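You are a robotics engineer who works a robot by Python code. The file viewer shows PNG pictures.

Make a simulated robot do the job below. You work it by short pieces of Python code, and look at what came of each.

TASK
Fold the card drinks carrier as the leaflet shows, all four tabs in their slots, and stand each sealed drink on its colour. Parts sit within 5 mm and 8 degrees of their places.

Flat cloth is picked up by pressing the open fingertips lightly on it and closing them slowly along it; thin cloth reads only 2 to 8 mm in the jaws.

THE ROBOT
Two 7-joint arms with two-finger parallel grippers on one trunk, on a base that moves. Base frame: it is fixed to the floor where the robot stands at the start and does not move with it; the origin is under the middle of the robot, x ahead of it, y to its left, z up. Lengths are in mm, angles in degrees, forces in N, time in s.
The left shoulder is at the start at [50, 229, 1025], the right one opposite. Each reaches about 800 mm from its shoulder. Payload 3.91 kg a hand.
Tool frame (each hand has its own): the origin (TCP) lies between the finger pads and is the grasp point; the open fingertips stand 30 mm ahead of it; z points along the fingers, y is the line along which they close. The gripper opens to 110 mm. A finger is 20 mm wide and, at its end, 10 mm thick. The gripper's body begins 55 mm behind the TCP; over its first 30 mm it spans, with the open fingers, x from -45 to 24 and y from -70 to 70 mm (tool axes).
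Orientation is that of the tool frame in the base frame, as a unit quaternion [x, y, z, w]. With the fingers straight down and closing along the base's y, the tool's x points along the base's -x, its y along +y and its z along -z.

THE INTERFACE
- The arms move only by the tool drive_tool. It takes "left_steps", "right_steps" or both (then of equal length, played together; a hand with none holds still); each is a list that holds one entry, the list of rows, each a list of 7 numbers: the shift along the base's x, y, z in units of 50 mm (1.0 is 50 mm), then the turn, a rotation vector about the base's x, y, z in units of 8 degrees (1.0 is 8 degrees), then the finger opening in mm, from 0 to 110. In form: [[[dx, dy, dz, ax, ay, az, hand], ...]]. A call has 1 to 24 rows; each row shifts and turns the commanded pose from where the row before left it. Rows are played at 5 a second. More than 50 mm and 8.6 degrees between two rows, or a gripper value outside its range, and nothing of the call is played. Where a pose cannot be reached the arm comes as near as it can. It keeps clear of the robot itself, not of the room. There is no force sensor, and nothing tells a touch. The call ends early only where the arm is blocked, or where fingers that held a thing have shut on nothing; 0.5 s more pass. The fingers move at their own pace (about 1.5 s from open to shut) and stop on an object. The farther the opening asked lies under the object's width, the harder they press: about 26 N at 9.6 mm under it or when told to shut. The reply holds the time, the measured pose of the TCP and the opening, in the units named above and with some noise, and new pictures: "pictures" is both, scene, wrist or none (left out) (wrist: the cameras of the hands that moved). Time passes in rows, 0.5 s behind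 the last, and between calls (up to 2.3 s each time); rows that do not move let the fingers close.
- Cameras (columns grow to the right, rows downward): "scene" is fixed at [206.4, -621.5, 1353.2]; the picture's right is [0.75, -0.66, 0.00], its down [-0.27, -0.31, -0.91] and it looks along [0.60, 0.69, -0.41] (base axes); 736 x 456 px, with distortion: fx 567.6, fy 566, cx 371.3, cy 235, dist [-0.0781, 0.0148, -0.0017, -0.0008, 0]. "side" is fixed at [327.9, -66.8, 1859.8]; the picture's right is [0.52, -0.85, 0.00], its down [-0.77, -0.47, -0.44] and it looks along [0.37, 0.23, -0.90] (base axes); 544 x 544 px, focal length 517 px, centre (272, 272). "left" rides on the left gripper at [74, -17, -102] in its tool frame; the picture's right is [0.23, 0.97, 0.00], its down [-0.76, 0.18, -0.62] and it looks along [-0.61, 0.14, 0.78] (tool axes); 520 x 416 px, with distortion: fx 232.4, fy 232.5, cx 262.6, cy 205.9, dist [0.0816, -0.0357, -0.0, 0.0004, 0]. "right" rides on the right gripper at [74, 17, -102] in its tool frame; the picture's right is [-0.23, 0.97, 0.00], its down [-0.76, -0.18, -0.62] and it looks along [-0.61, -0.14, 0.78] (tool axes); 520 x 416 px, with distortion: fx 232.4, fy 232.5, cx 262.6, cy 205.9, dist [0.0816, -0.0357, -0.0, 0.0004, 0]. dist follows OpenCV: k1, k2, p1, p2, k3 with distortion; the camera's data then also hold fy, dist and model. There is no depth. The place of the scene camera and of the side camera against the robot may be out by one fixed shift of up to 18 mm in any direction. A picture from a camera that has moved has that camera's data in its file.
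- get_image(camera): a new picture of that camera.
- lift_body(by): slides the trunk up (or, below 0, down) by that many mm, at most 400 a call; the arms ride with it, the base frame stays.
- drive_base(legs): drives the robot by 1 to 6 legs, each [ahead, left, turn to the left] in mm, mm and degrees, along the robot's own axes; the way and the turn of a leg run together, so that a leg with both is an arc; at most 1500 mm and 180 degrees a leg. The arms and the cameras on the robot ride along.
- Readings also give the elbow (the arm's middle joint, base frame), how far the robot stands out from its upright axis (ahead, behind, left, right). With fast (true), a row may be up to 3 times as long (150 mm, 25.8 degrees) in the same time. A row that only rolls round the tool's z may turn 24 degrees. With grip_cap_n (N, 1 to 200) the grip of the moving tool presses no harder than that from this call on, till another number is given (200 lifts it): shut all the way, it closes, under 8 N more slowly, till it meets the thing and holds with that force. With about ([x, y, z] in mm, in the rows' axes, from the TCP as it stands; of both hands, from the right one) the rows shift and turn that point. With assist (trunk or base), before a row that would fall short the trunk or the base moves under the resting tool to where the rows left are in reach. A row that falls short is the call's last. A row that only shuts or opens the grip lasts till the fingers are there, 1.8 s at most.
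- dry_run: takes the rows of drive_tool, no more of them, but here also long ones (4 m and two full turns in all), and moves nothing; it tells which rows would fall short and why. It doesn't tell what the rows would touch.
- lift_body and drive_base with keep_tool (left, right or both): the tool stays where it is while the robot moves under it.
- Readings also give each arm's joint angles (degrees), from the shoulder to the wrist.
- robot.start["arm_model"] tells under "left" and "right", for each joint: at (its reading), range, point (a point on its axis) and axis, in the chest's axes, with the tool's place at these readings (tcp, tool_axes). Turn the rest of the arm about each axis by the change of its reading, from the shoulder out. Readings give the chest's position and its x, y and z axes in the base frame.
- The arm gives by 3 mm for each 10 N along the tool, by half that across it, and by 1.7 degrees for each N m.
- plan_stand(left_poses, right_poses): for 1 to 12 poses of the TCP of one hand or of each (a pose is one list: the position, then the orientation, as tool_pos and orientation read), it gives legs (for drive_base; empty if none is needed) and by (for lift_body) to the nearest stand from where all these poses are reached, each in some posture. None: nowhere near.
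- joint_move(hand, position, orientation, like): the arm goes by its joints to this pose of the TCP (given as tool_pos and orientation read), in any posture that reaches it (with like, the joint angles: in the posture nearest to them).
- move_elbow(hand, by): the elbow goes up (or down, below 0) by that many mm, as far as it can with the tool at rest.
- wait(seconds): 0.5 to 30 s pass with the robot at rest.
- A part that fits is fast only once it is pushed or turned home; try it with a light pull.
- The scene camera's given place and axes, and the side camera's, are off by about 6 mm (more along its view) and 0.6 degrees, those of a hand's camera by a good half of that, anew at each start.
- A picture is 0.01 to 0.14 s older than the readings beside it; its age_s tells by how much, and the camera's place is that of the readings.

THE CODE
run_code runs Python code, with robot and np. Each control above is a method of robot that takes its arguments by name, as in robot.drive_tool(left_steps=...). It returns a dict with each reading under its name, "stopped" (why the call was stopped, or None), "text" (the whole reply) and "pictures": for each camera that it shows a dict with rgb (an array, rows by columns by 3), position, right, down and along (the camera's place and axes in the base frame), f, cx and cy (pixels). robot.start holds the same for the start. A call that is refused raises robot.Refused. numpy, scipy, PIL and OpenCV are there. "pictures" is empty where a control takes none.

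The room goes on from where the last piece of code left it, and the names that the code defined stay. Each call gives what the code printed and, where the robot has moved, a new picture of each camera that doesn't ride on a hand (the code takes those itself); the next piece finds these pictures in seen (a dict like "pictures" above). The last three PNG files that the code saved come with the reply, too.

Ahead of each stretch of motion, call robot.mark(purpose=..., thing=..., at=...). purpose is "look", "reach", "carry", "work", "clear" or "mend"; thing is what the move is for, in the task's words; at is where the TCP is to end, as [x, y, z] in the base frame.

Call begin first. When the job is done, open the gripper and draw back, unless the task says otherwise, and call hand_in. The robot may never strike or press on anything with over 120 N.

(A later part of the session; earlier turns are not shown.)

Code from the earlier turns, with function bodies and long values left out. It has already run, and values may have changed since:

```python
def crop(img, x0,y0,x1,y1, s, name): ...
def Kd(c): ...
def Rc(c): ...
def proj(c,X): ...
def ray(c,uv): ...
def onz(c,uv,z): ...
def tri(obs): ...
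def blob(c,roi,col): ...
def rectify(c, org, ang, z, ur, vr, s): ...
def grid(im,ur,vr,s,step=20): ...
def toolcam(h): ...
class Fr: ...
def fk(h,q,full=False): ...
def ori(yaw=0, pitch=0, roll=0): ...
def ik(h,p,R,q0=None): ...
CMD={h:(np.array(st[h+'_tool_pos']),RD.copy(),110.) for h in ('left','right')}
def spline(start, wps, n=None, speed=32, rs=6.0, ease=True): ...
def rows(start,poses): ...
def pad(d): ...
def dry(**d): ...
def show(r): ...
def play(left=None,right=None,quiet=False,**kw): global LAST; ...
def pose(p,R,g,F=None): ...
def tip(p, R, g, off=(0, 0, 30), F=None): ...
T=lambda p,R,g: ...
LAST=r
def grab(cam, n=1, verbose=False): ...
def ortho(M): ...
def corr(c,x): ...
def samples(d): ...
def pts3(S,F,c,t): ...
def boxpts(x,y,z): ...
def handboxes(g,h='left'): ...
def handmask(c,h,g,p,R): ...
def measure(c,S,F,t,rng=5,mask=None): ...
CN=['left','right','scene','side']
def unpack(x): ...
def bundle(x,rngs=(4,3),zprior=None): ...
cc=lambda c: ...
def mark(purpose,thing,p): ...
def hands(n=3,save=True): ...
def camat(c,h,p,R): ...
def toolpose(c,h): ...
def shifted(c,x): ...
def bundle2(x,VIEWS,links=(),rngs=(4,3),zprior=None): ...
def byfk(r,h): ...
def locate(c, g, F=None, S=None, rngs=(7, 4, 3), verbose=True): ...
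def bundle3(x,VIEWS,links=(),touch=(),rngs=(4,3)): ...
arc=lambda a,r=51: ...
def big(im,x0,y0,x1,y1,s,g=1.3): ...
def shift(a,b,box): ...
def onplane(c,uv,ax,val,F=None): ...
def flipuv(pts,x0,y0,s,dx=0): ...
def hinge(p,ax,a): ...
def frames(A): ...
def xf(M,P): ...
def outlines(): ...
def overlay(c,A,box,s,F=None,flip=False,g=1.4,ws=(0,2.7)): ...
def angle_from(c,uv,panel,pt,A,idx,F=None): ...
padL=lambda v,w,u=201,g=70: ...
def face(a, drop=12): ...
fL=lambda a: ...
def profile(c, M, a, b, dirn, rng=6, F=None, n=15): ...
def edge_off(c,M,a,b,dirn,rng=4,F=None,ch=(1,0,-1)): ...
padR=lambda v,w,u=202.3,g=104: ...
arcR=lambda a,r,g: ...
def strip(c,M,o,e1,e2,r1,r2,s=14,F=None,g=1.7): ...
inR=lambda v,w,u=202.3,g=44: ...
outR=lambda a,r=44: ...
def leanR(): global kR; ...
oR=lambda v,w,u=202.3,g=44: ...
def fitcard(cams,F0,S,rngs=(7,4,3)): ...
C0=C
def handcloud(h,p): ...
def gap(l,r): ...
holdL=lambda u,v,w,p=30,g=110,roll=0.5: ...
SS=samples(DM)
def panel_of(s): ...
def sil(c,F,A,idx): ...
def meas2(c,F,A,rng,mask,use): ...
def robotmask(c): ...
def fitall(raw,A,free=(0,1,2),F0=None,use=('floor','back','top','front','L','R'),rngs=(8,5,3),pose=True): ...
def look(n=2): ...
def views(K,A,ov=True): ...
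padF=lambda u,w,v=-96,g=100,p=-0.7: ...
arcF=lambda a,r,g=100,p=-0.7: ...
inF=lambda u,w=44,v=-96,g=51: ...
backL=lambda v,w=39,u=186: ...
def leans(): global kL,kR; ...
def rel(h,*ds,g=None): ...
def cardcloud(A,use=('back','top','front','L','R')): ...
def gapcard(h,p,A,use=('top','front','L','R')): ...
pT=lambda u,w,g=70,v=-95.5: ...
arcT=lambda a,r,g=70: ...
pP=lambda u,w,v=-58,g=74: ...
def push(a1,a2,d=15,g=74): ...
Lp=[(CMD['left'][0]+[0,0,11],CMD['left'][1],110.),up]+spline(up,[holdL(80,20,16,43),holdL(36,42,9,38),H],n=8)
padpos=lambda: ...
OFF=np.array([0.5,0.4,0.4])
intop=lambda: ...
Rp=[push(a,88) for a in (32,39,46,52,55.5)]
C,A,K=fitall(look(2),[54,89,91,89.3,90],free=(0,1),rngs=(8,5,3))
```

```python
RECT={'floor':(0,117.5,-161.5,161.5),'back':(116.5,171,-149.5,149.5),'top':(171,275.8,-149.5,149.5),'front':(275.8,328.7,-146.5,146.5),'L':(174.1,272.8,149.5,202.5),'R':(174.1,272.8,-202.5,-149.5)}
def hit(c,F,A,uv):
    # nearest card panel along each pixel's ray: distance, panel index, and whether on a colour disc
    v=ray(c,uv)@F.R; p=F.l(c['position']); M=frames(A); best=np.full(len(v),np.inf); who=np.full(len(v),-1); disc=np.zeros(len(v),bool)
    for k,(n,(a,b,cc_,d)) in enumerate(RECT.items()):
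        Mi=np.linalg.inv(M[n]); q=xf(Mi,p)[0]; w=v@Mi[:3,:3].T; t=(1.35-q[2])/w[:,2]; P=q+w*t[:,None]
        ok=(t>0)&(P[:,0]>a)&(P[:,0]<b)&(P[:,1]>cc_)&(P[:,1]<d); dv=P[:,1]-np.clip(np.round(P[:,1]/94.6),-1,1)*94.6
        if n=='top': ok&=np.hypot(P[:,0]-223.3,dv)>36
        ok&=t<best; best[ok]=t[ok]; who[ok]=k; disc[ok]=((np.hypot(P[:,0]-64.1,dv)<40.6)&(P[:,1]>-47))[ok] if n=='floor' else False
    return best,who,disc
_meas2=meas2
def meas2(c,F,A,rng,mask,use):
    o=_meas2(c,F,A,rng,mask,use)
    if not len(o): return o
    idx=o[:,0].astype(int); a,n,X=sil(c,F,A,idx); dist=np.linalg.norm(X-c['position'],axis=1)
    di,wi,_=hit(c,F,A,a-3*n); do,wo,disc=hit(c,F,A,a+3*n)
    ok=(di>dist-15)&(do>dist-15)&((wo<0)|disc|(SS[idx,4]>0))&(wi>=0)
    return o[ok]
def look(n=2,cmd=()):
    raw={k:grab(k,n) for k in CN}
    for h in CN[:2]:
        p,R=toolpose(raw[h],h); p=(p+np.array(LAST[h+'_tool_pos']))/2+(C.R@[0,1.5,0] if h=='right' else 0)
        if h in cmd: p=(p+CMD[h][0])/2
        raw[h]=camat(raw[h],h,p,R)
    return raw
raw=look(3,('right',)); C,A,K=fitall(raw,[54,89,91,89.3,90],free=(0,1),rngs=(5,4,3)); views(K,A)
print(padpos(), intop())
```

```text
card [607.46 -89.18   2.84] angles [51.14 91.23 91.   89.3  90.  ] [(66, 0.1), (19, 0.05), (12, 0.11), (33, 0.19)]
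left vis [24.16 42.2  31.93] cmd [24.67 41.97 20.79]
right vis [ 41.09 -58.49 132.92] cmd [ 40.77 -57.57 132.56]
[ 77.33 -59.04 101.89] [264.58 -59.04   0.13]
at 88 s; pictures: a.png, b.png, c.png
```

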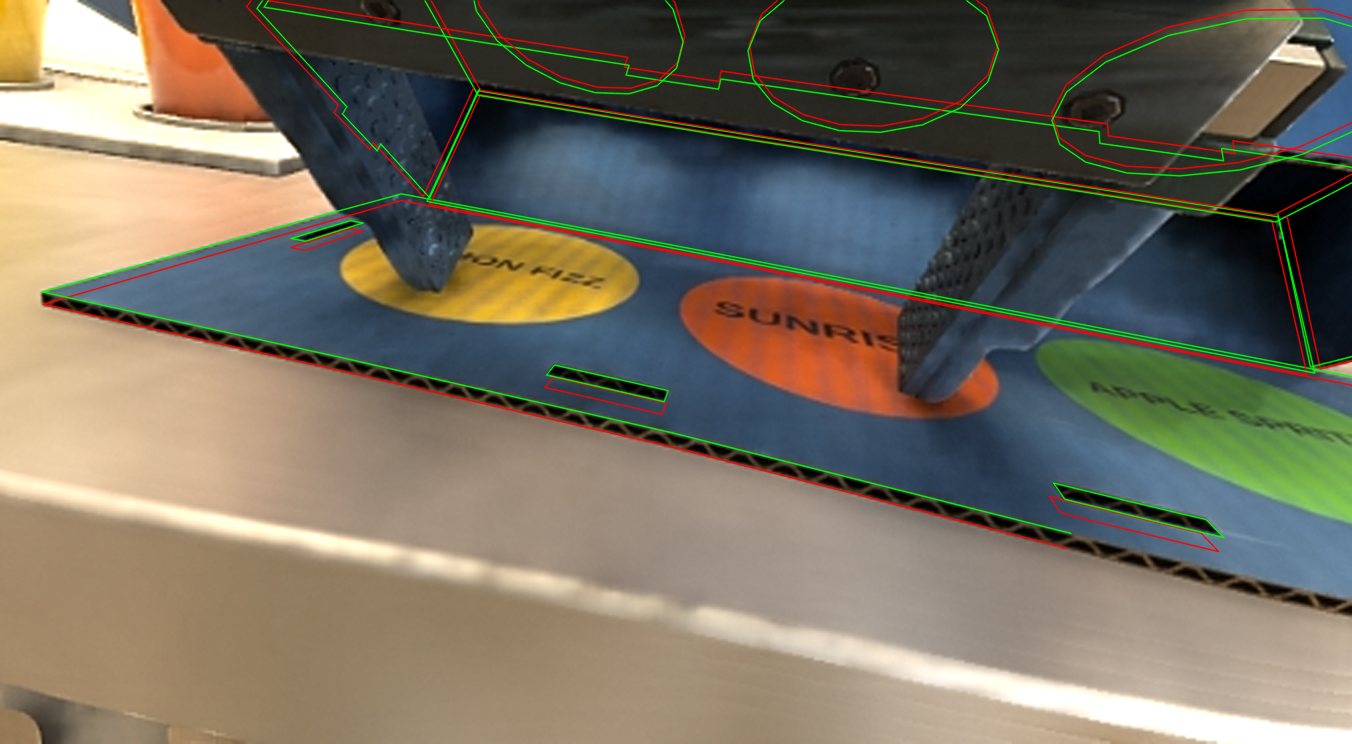

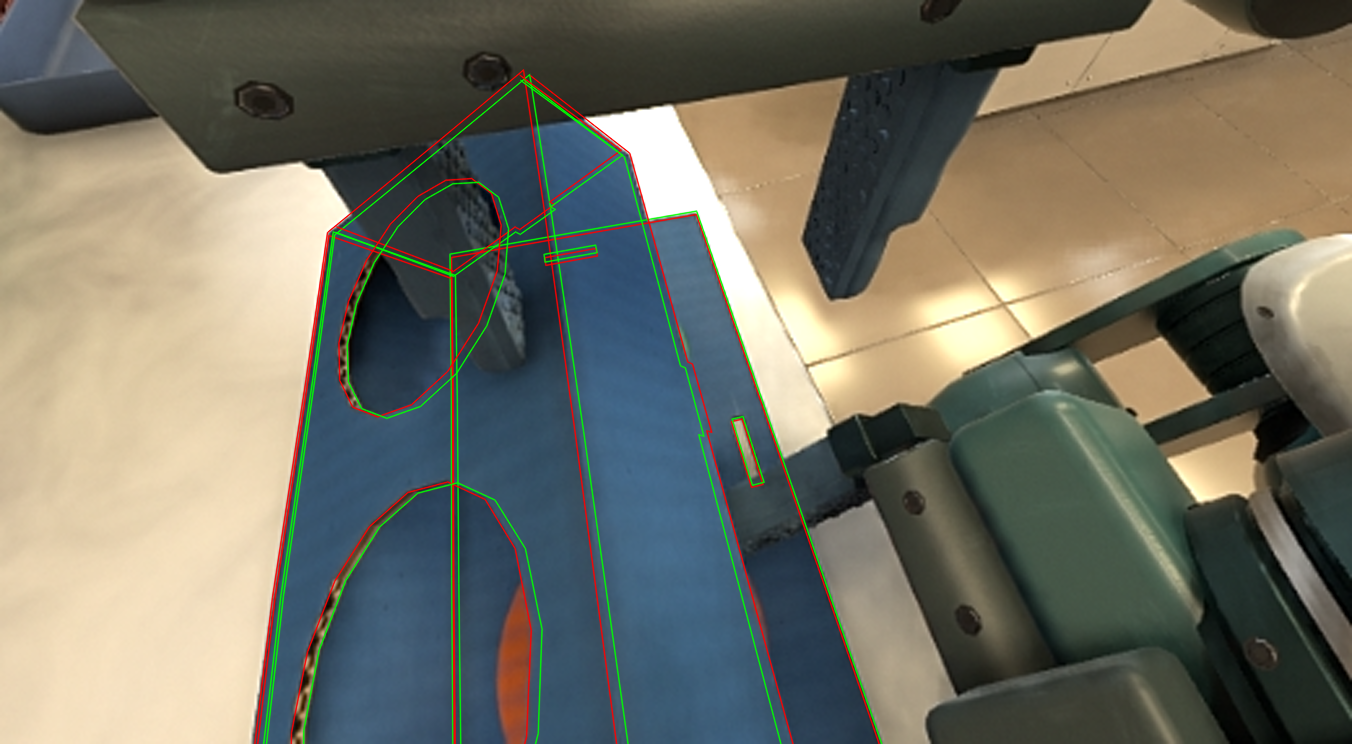

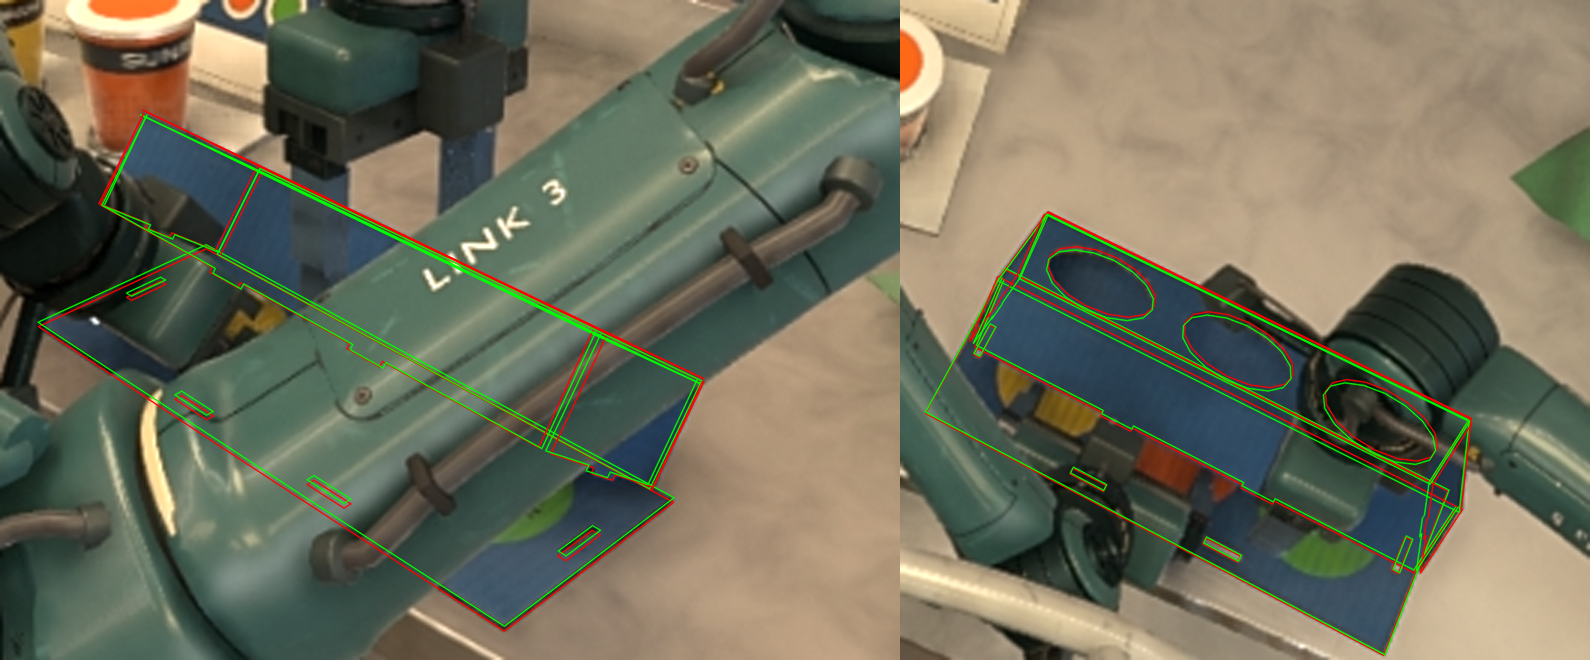

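```python
up=(CMD['left'][0]+[0,0,15],CMD['left'][1],110.)
W=holdL(-26,55,9,26,roll=0)
Lp=[(CMD['left'][0]+[0,0,9],CMD['left'][1],110.),up]+spline(up,[holdL(5,47,7,36),W],n=5)
print([(s,gap(W,push(*s,d=11.2)),gapcard('left',W,[*s,91,90,90])) for s in ((51,91),(60,91),(70,91),(80,91),(90,90))],[gapcard('left',p,A) for p in Lp])
r=dry(left=Lp+[W]*3,right=[CMD['right']]*7+[push(a,91,11.2) for a in (65,80,90)]); assert 'every row' in r['text']
mark('clear','floor of the card carrier',Lp)
r=play(left=Lp)
raw=look(2,('right','left')); C,A,K=fitall(raw,A,free=(0,1),rngs=(7,4,3)); views(K,A)
print(padpos(), intop())
```

```text
[((51, 91), 32, 58), ((60, 91), 27, 45), ((70, 91), 19, 31), ((80, 91), 17, 23), ((90, 90), 17, 20)] [18, 14, 25, 37, 48, 55, 58]
every row is in reach
left tcp [-30.56  55.06  41.15] err [-0.4   0.06  0.81] rot [-0.29 -0.12 -0.09] grip 110.0 q [ 125.   10. -102.  134.  -93.   75.  -61.]
right tcp [ 40.36 -59.1  133.35] err [-0.41 -1.53  0.8 ] rot [-0.13 -0.21 -0.32] grip 73.7 q [ 135.   35. -111.  113.  -53.   84.  -16.]
t 89.8 stopped None chest [280.6, -73.2, 1024.5]
card [600.25 -87.47   1.9 ] angles [47.64 92.3  91.   89.3  90.  ] [(68, 0.1), (5, 0.04), (13, 0.06), (67, 0.21)]
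left vis [-24.26  53.47  40.83] cmd [-23.92  52.56  40.35]
right vis [ 52.48 -58.02 132.92] cmd [ 48.86 -58.83 132.56]
[ 84.44 -57.64  97.75] [259.77 -57.64   2.65]
at 90 s; pictures: scene, side, a.png, b.png, c.png
```

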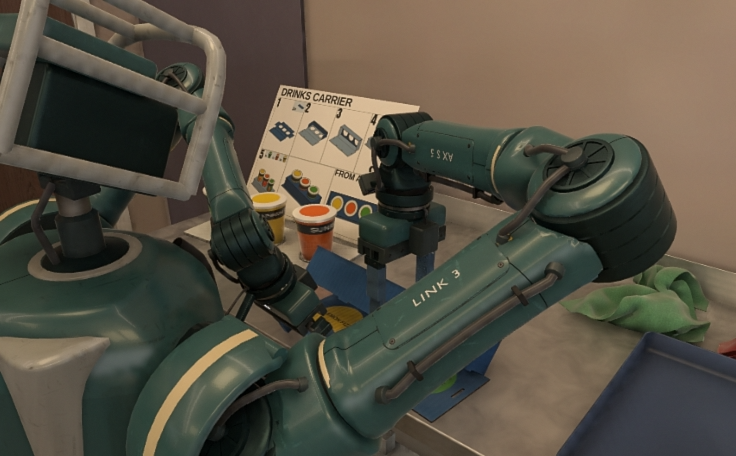

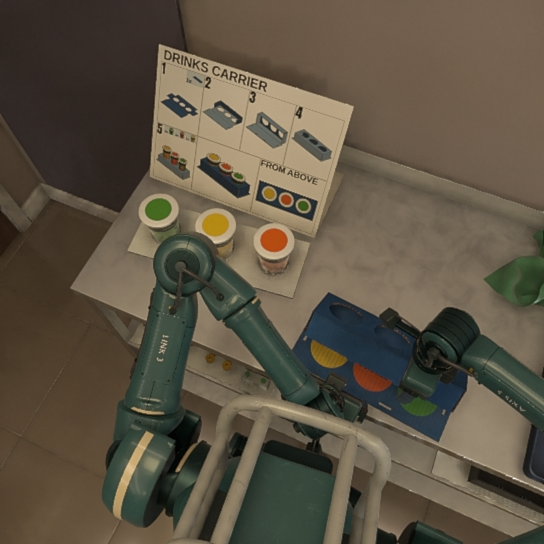

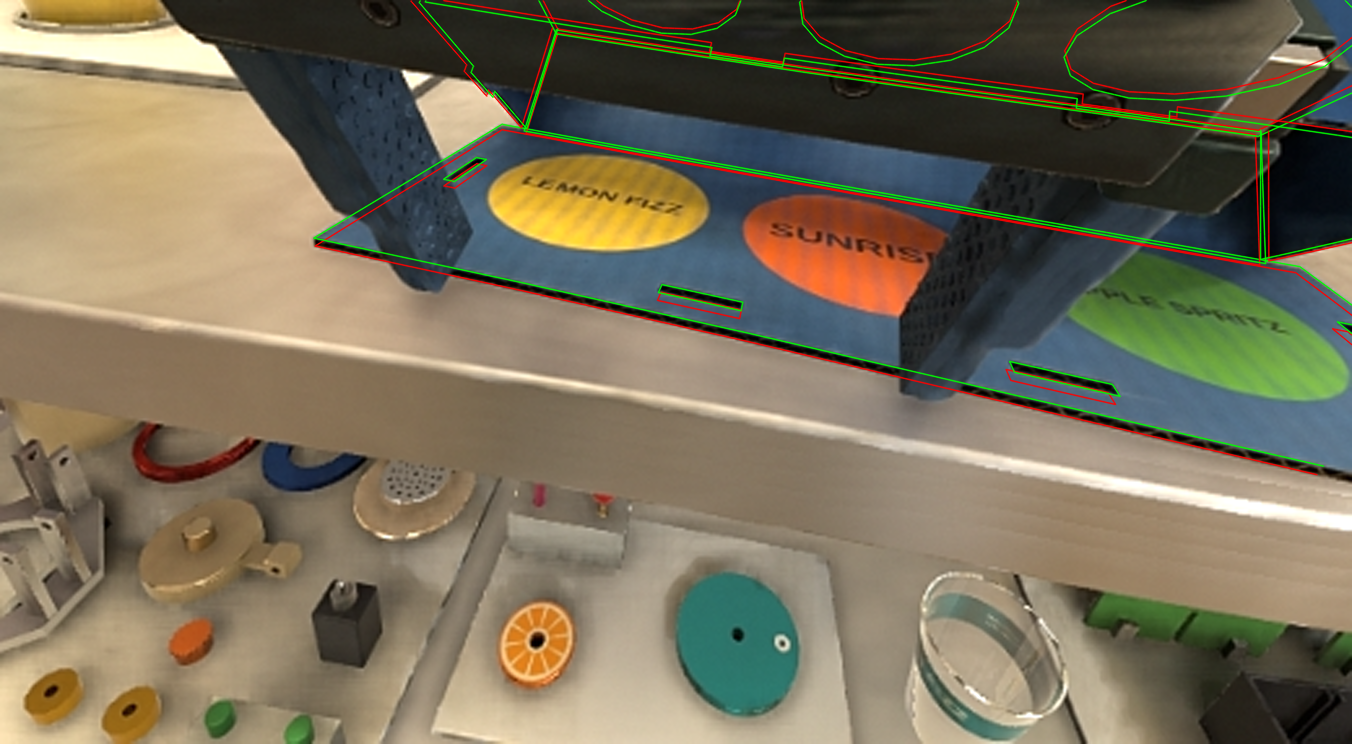

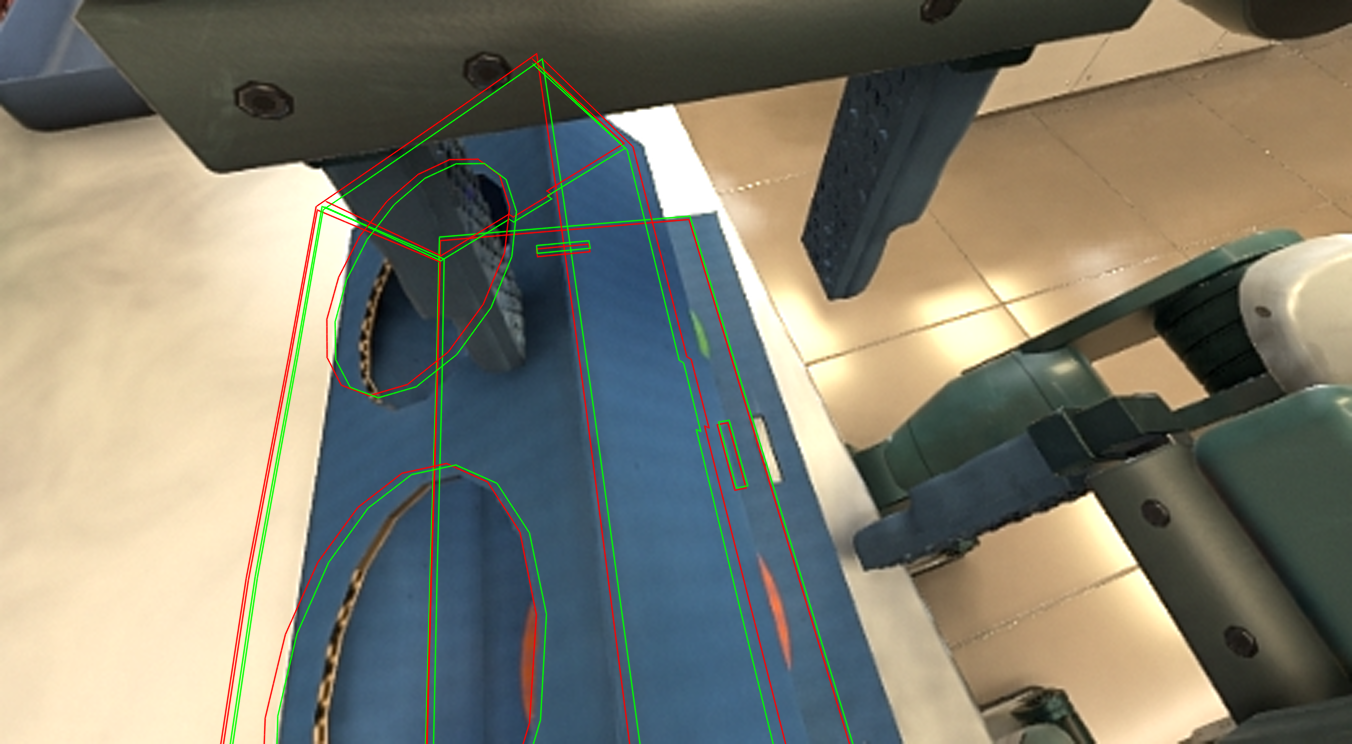

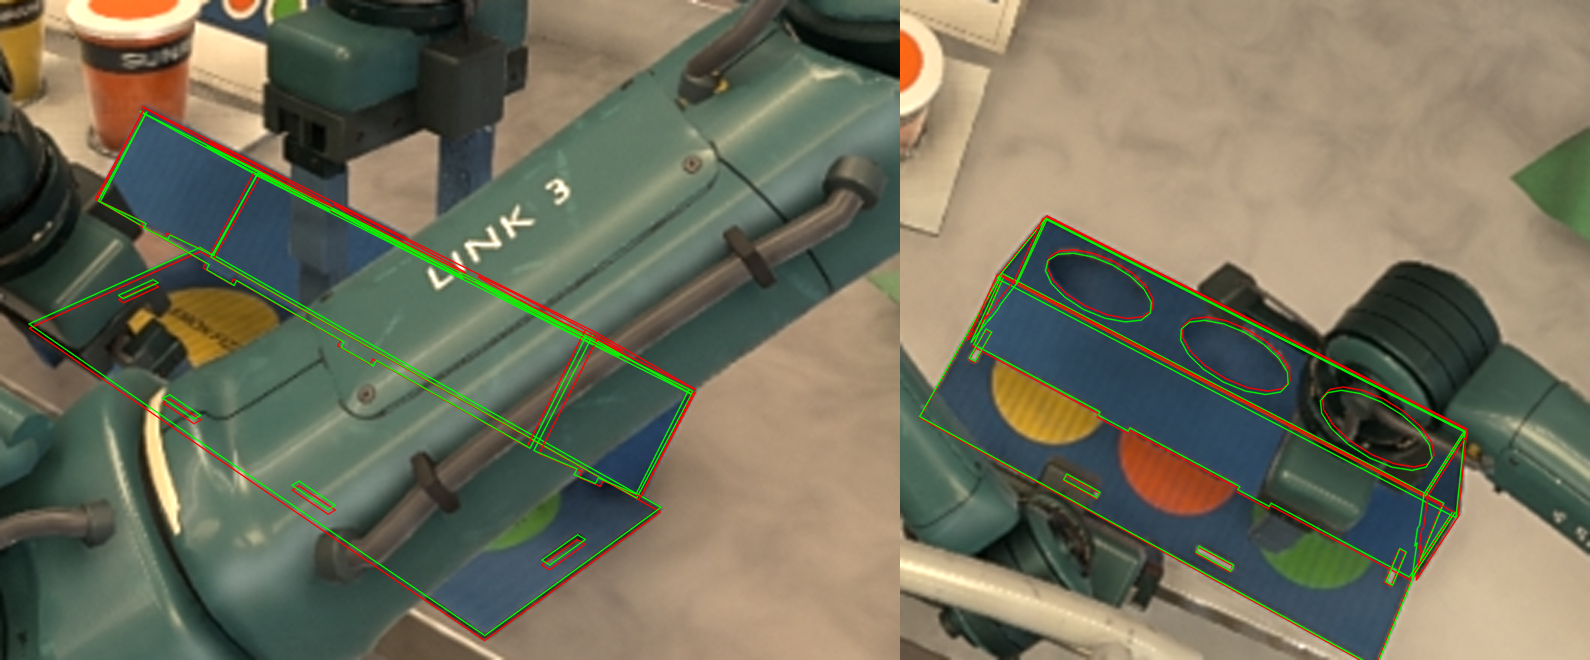

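```python
raw=look(2,('right','left')); C,A,K=fitall({k:v for k,v in raw.items() if k!='right'},A,free=(0,1),rngs=(4,3))
C,A,K=fitall(raw,A,free=(0,1),rngs=(4,3)); views(K,A); print(padpos(), intop())
print('table edge',C.l(C0.w([[-42,160,0],[-42,0,0],[-42,-160,0]])))
for pit,u in ((12,-14),(14,-12.5)):
  for v in (55,70,85):
    W=holdL(u,v,0.3,pit,roll=0)
    print(pit,v,[(gap(W,push(*s,d=17)),gapcard('left',W,[*s,91,90,90])) for s in ((48,91),(60,91),(70,91),(80,91),(90,90))])
```

```text
card [600.26 -87.48   1.91] angles [47.56 92.39 91.   89.3  90.  ] [(68, 0.09), (13, 0.07), (67, 0.21)]
left vis [-24.25  53.46  40.83] cmd [-23.92  52.56  40.35]
card [600.02 -87.56   2.02] angles [47.87 91.37 91.   89.3  90.  ] [(69, 0.09), (27, 0.1), (12, 0.06), (68, 0.21)]
left vis [-24.2   53.5   40.76] cmd [-23.58  52.68  40.35]
right vis [ 48.87 -59.41 133.04] cmd [ 48.97 -58.85 132.56]
[ 84.9  -59.22 102.05] [261.99 -59.22   0.18]
table edge [[ -39.87  137.59    0.  ]
 [ -22.58  -21.47    0.  ]
 [  -5.29 -180.53    0.  ]]
12 55 [(23, 30), (17, 24), (17, 16), (4, 12), (3, 7)]
12 70 [(35, 30), (32, 24), (16, 16), (4, 12), (3, 7)]
12 85 [(49, 30), (33, 24), (16, 16), (4, 12), (3, 7)]
14 55 [(28, 32), (17, 27), (17, 18), (6, 10), (4, 6)]
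14 70 [(39, 32), (32, 27), (22, 18), (6, 10), (3, 6)]
14 85 [(52, 32), (38, 27), (22, 18), (6, 10), (3, 6)]
at 90 s; pictures: a.png, b.png, c.png
```

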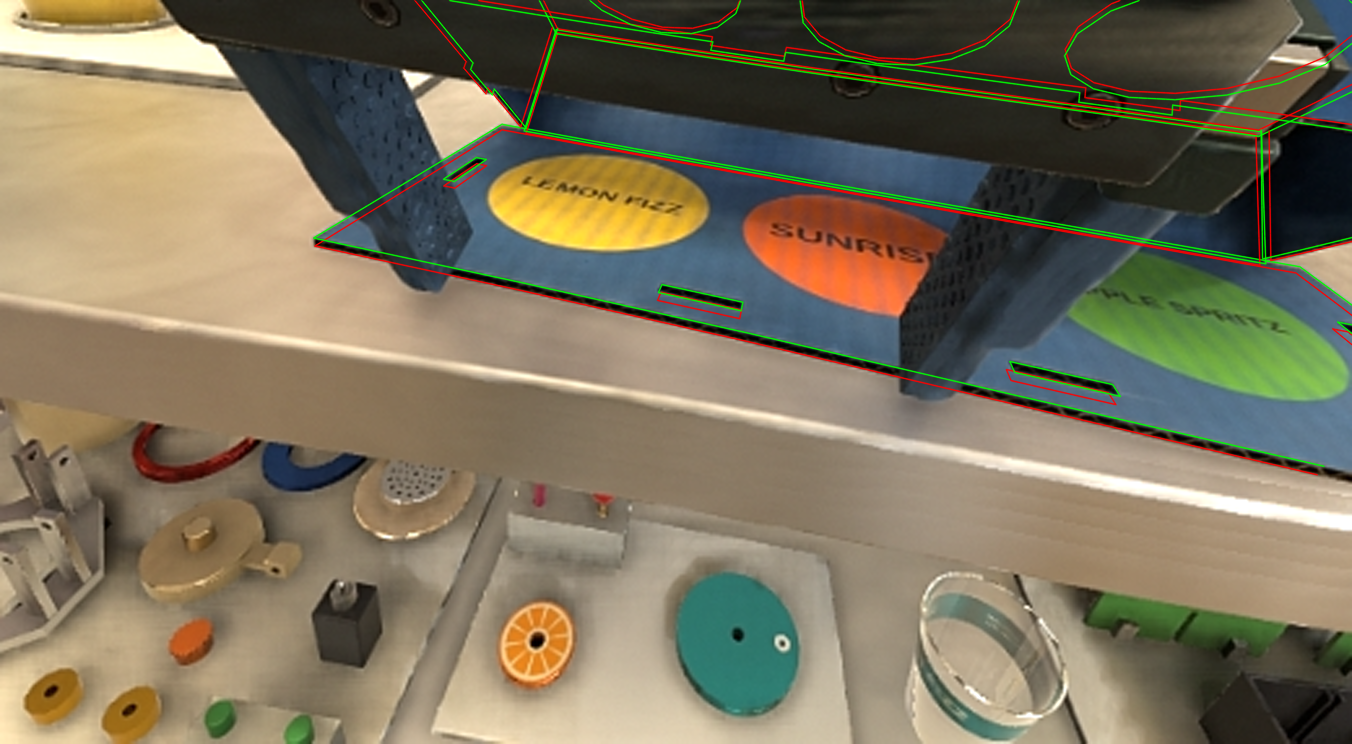

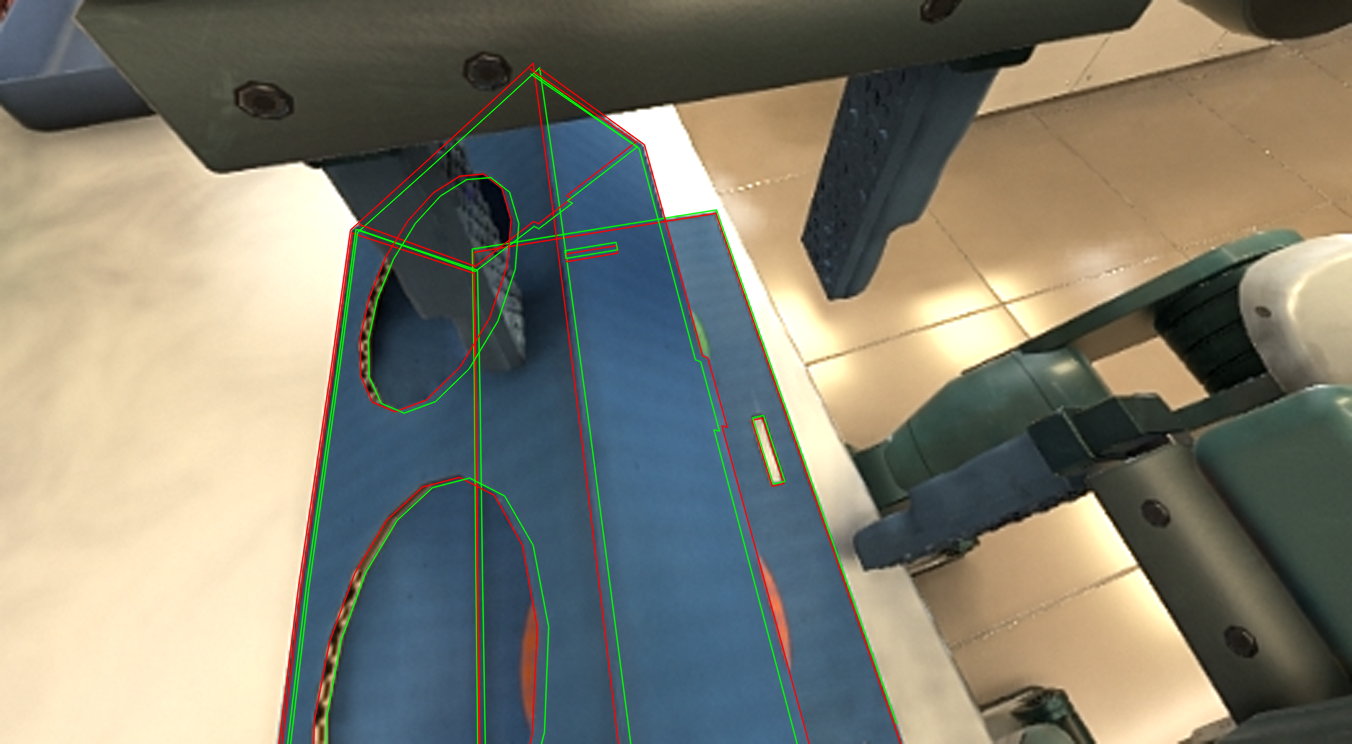

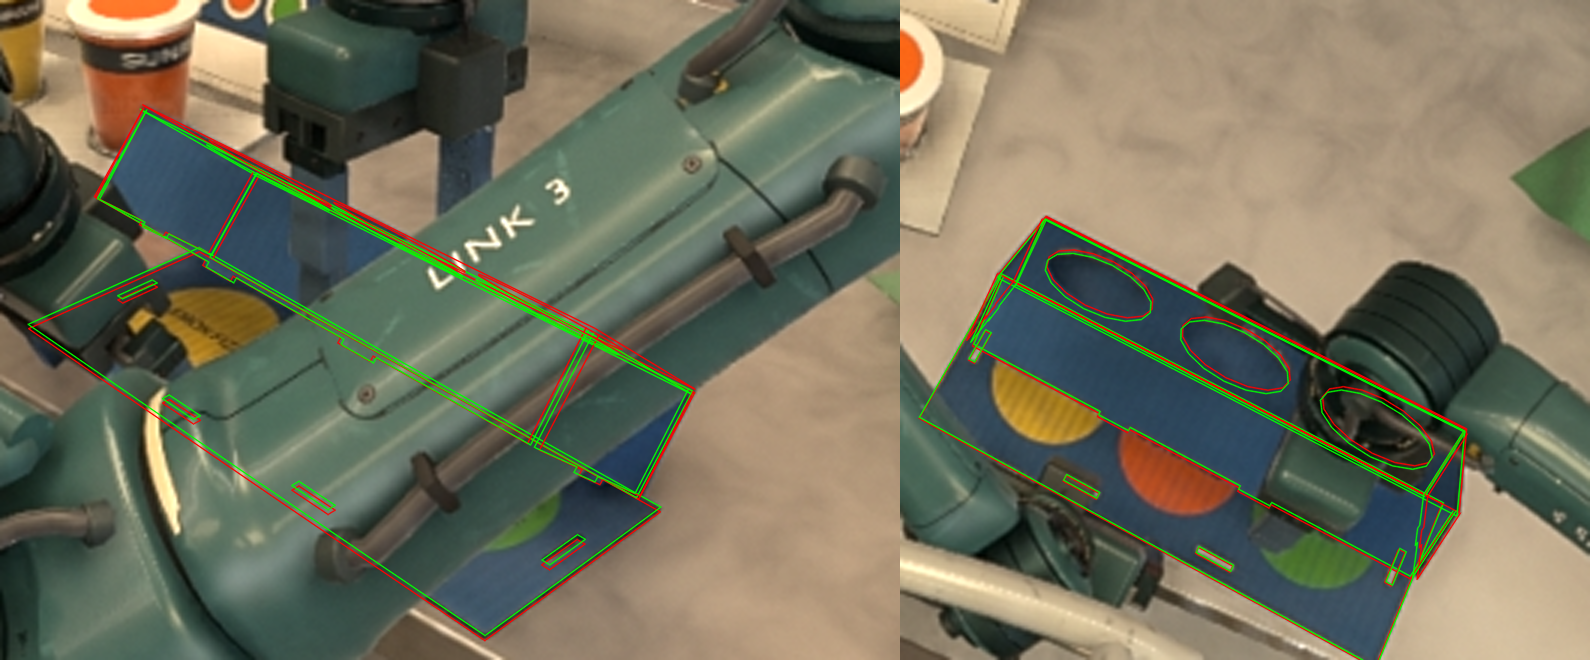

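```python
def push2(a1,a2,d,pit,g=74,v=-59,dw=0):
    M=frames([a1,a2,90,90,90])['top']; lift=10*max(0,np.sin(np.radians(-pit-(180-a1-a2))))
    p=xf(M,[275.8-d,v,-0.15-lift])[0]
    return tip(p+OFF+[0,0,dw],ori(-90,pit),g,off=(0,g/2,30))
OFF=np.array([0.0,0.4,-0.5])
for pit,u,v in ((13,-13.5,70),(13,-13.5,85)):
    W=holdL(u,v,0.3,pit,roll=0)
    for rp in (-2,-8,-12,-15):
        P=[push2(a,90,14,rp*min(1,(a-40)/40)) for a in (48,60,70,80,90)]
        print(v,rp,[gap(W,p) for p in P]); dry(left=[W],right=P)
```

```text
70 -2 [35, 32, 16, 4, 2]
every row is in reach
70 -8 [37, 33, 25, 14, 2]
every row is in reach
70 -12 [38, 33, 32, 23, 9]
every row is in reach
70 -15 [39, 35, 33, 29, 16]
every row is in reach
85 -2 [49, 32, 16, 4, 2]
every row is in reach
85 -8 [51, 38, 25, 14, 2]
every row is in reach
85 -12 [51, 43, 32, 23, 9]
every row is in reach
85 -15 [52, 46, 37, 29, 15]
every row is in reach
at 90 s; pictures: scene, side
```

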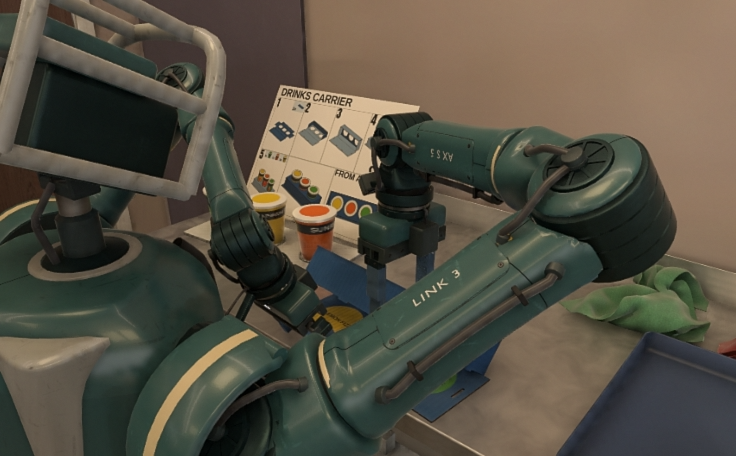

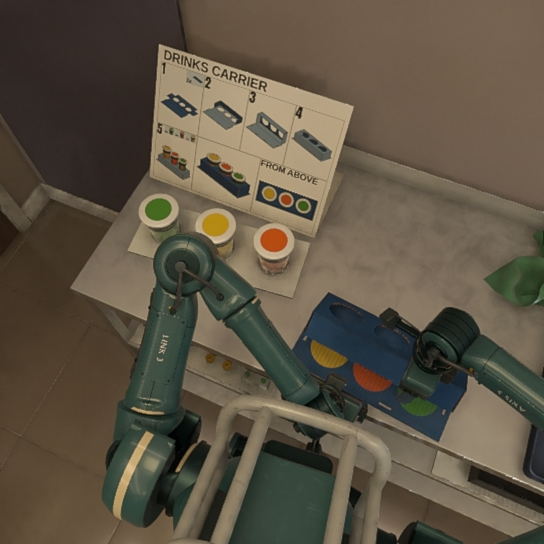

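```python
Lp=spline(CMD['left'],[holdL(-13,69,8,10.5,roll=0.3)],n=4)+[holdL(-12.7,69,1,10.5,roll=0.3),holdL(-12.7,69,-7,10.5,roll=0.3)]
print([gapcard('left',p,A) for p in Lp],[gap(p,CMD['right']) for p in Lp])
mark('reach','floor of the card carrier',Lp)
r=play(left=Lp)
raw=look(2,('right',)); C,A,K=fitall({k:v for k,v in raw.items() if k!='right'},A,free=(0,),rngs=(7,4,3))
C,A,K=fitall(raw,A,free=(0,1),rngs=(4,3)); views(K,A); print(padpos(), intop())
print(C.l(K['left']['tp'][0]+np.array([[10,-57,30],[-10,-57,30],[10,57,30],[-10,57,30]])@K['left']['tp'][1].T))
```

```text
[54, 46, 37, 31, 27, 21] [33, 36, 33, 31, 31, 32]
left tcp [-8.22 68.39 31.75] err [ 0.12 -0.45  7.44] rot [-0.4  -0.63  0.16] grip 109.9 q [ 118.   18. -102.  126.  -81.   74.  -79.]
right tcp [ 48.28 -60.38 133.25] err [-0.69 -1.53  0.7 ] rot [-0.13 -0.38 -0.32] grip 73.8 q [ 134.   35. -111.  113.  -53.   84.  -16.]
t 91.3 stopped None chest [280.1, -73.1, 1025.0]
card [600.3  -87.49   1.97] angles [48.95 91.37 91.   89.3  90.  ] [(33, 0.1), (12, 0.01), (36, 0.19)]
left vis [-8.51 68.36 31.66] cmd [-8.68 68.77 24.32]
card [600.19 -87.52   1.98] angles [47.89 91.32 91.   89.3  90.  ] [(33, 0.11), (25, 0.12), (12, 0.01), (37, 0.14)]
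left vis [-8.5  68.35 31.67] cmd [-8.55 68.8  24.32]
right vis [ 48.96 -59.2  133.13] cmd [ 48.84 -58.86 132.56]
[ 84.98 -59.02 102.09] [261.93 -59.02   0.16]
[[-12.38  11.35   0.28]
 [  7.25  11.4    4.14]
 [-12.69 125.35   0.32]
 [  6.94 125.4    4.18]]
at 91 s; pictures: scene, side, a.png, b.png, c.png
```

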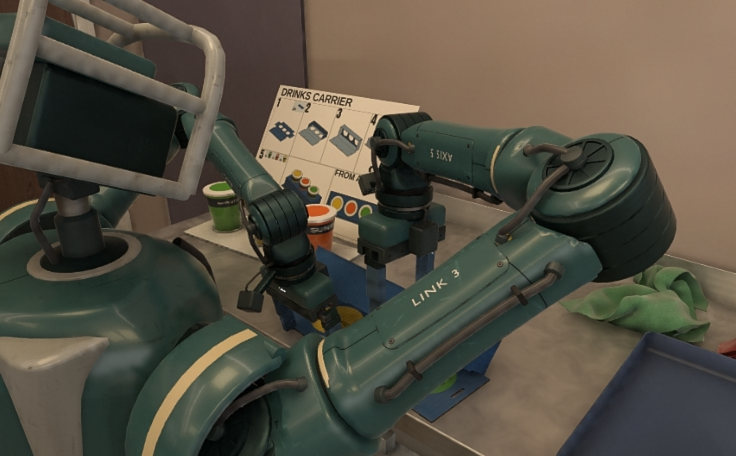

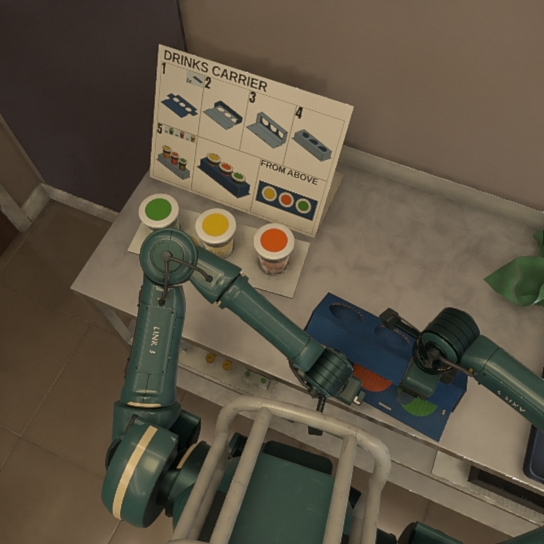

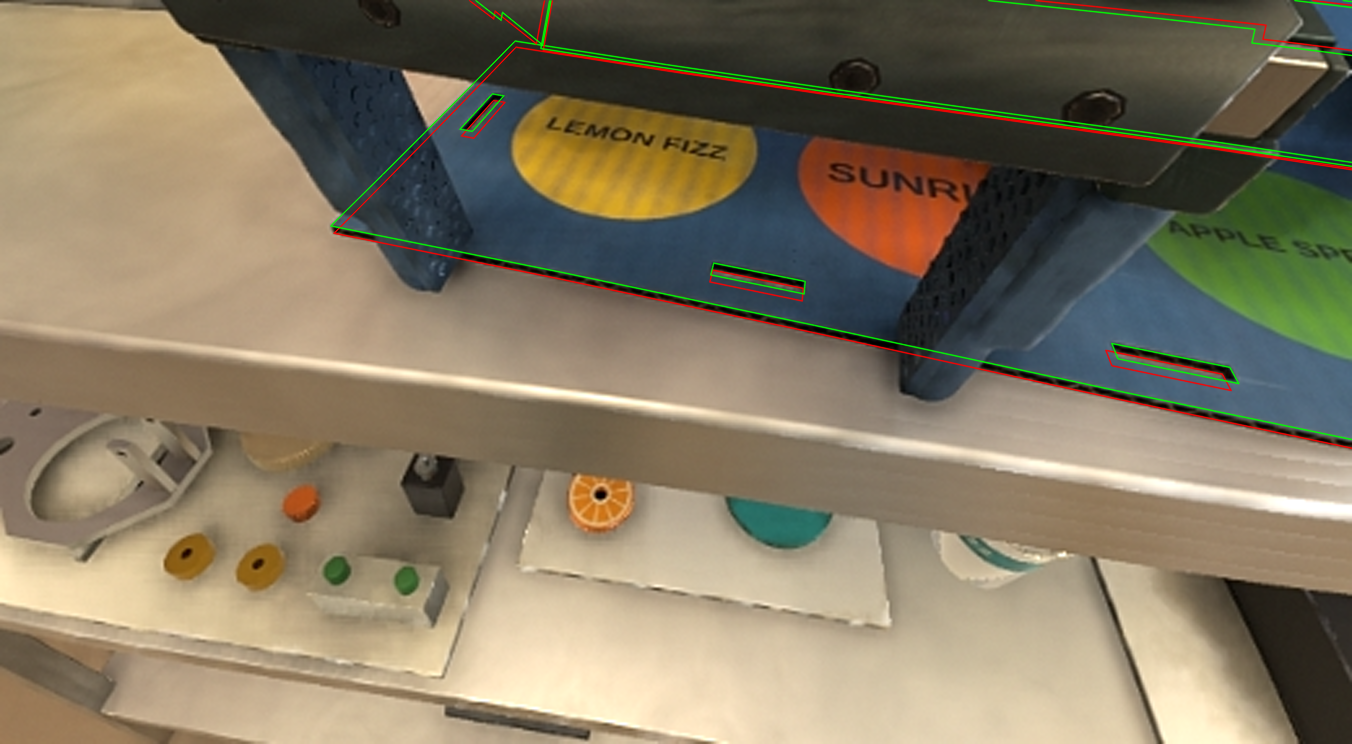

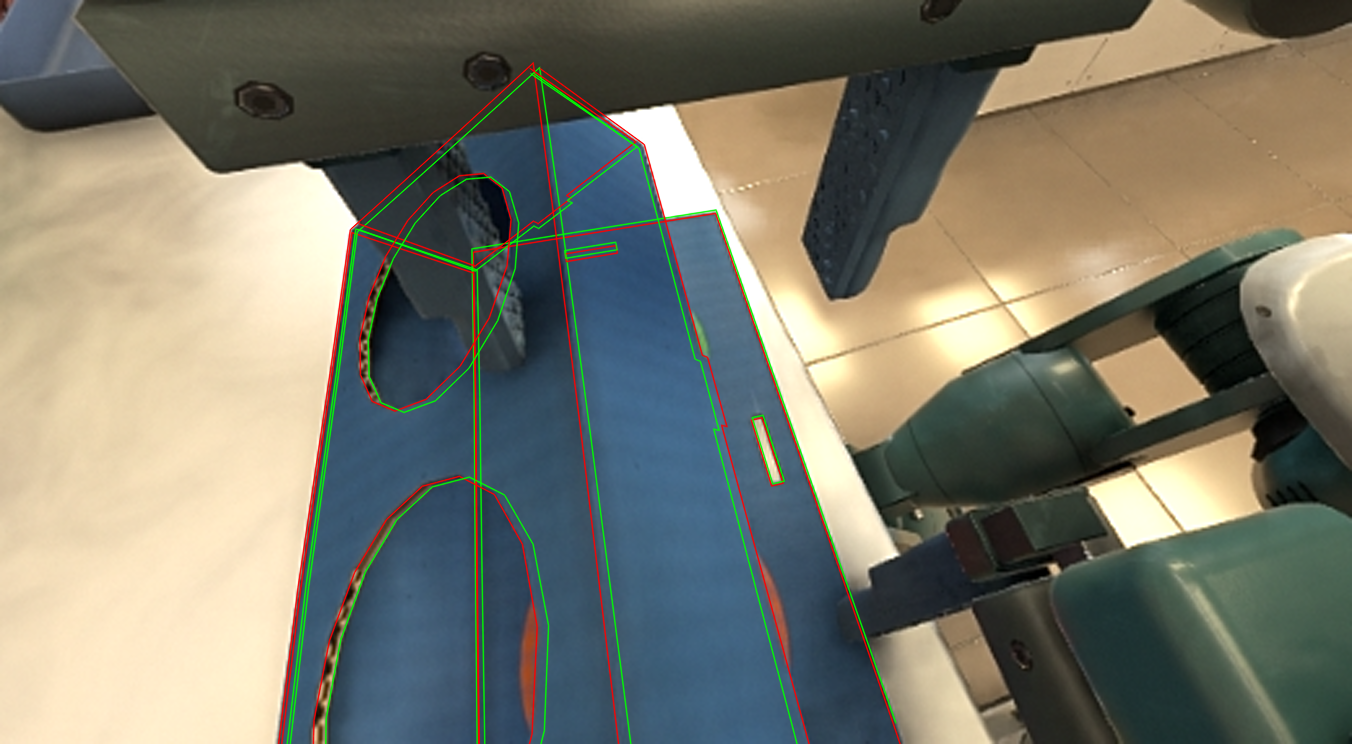

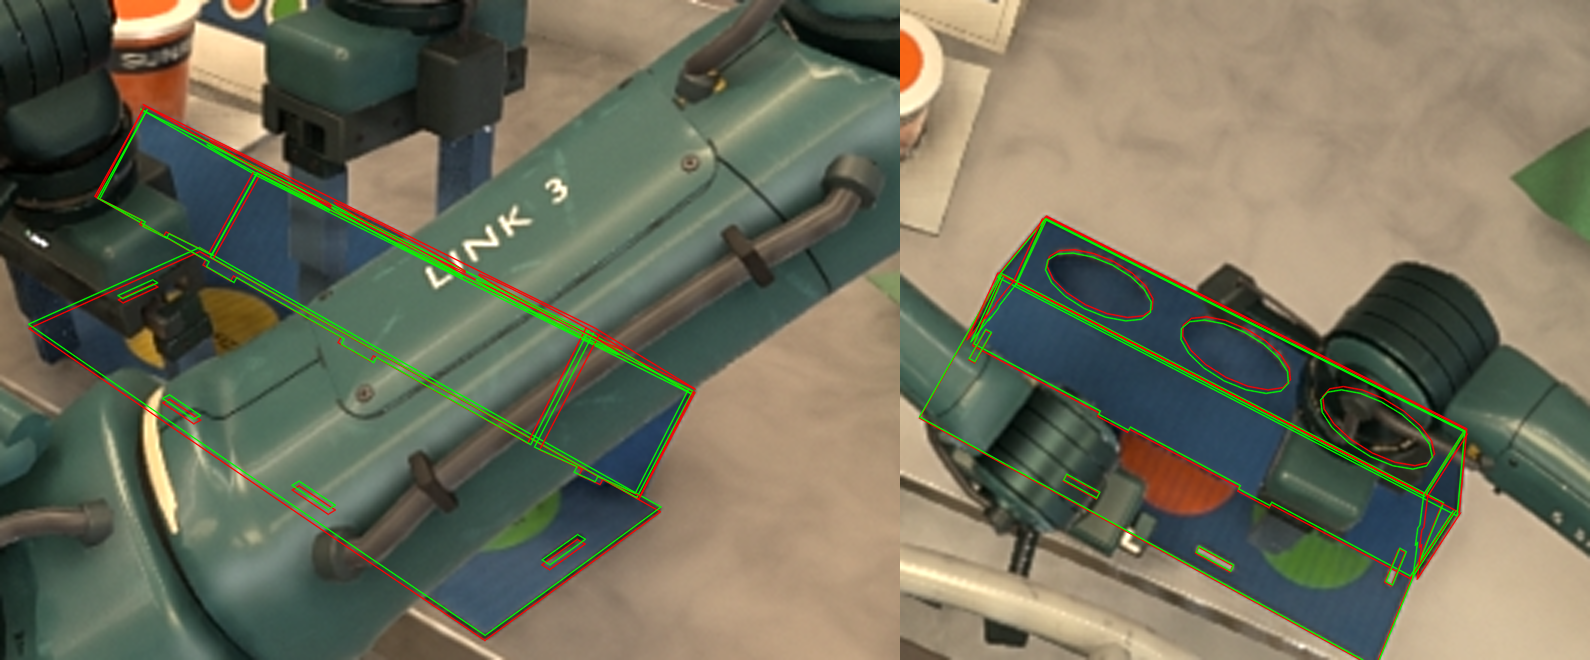

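```python
seq=[(51,91.3,-3),(57,91.3,-6),(64,91,-9),(71,90.5,-12),(77,90,-14),(81.5,89.3,-15),(83.5,89,-15)]
Rp=[push2(a,b,13.9,p) for a,b,p in seq]
Wv=K['left']['tp']+(110,)
print([(gap(Wv,p),gapcard('left',Wv,[a,b,91,90,90])) for p,(a,b,_) in zip(Rp,seq)], C.l(push2(47.9,91.3,13.9,-2)[0]))
mark('work','back wall of the card carrier',Rp)
r=play(right=Rp)
raw=look(3,('right',)); C,A,K=fitall(raw,[82,90,91,89.3,90],free=(0,1),rngs=(6,4,3)); views(K,A); print(padpos(), intop())
```

```text
[(31, 26), (31, 23), (31, 18), (29, 13), (24, 12), (21, 9), (18, 7)] [ 49.28 -58.6  133.09]
left tcp [-8.43 68.35 31.75] err [ 0.12 -0.45  7.44] rot [-0.4  -0.63  0.16] grip 109.9 q [ 118.   18. -102.  126.  -81.   74.  -79.]
right tcp [  5.33 -60.2  109.75] err [ 0.39 -1.6   1.55] rot [-0.04 -0.22  0.23] grip 73.7 q [ 130.   36. -110.  116.  -45.   85.  -15.]
t 93.2 stopped None chest [280.2, -73.1, 1024.6]
card [600.82 -86.99   1.85] angles [86.58 83.71 91.   89.3  90.  ] [(18, 0.1), (12, 0.11), (17, 0.13)]
left vis [-9.36 67.83 32.54] cmd [-9.35 68.27 24.32]
right vis [  6.16 -59.02 107.76] cmd [  4.43 -59.1  108.2 ]
[ 34.02 -58.84  69.27] [257.78 -58.84   2.49]
at 93 s; pictures: scene, side, a.png, b.png, c.png
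```

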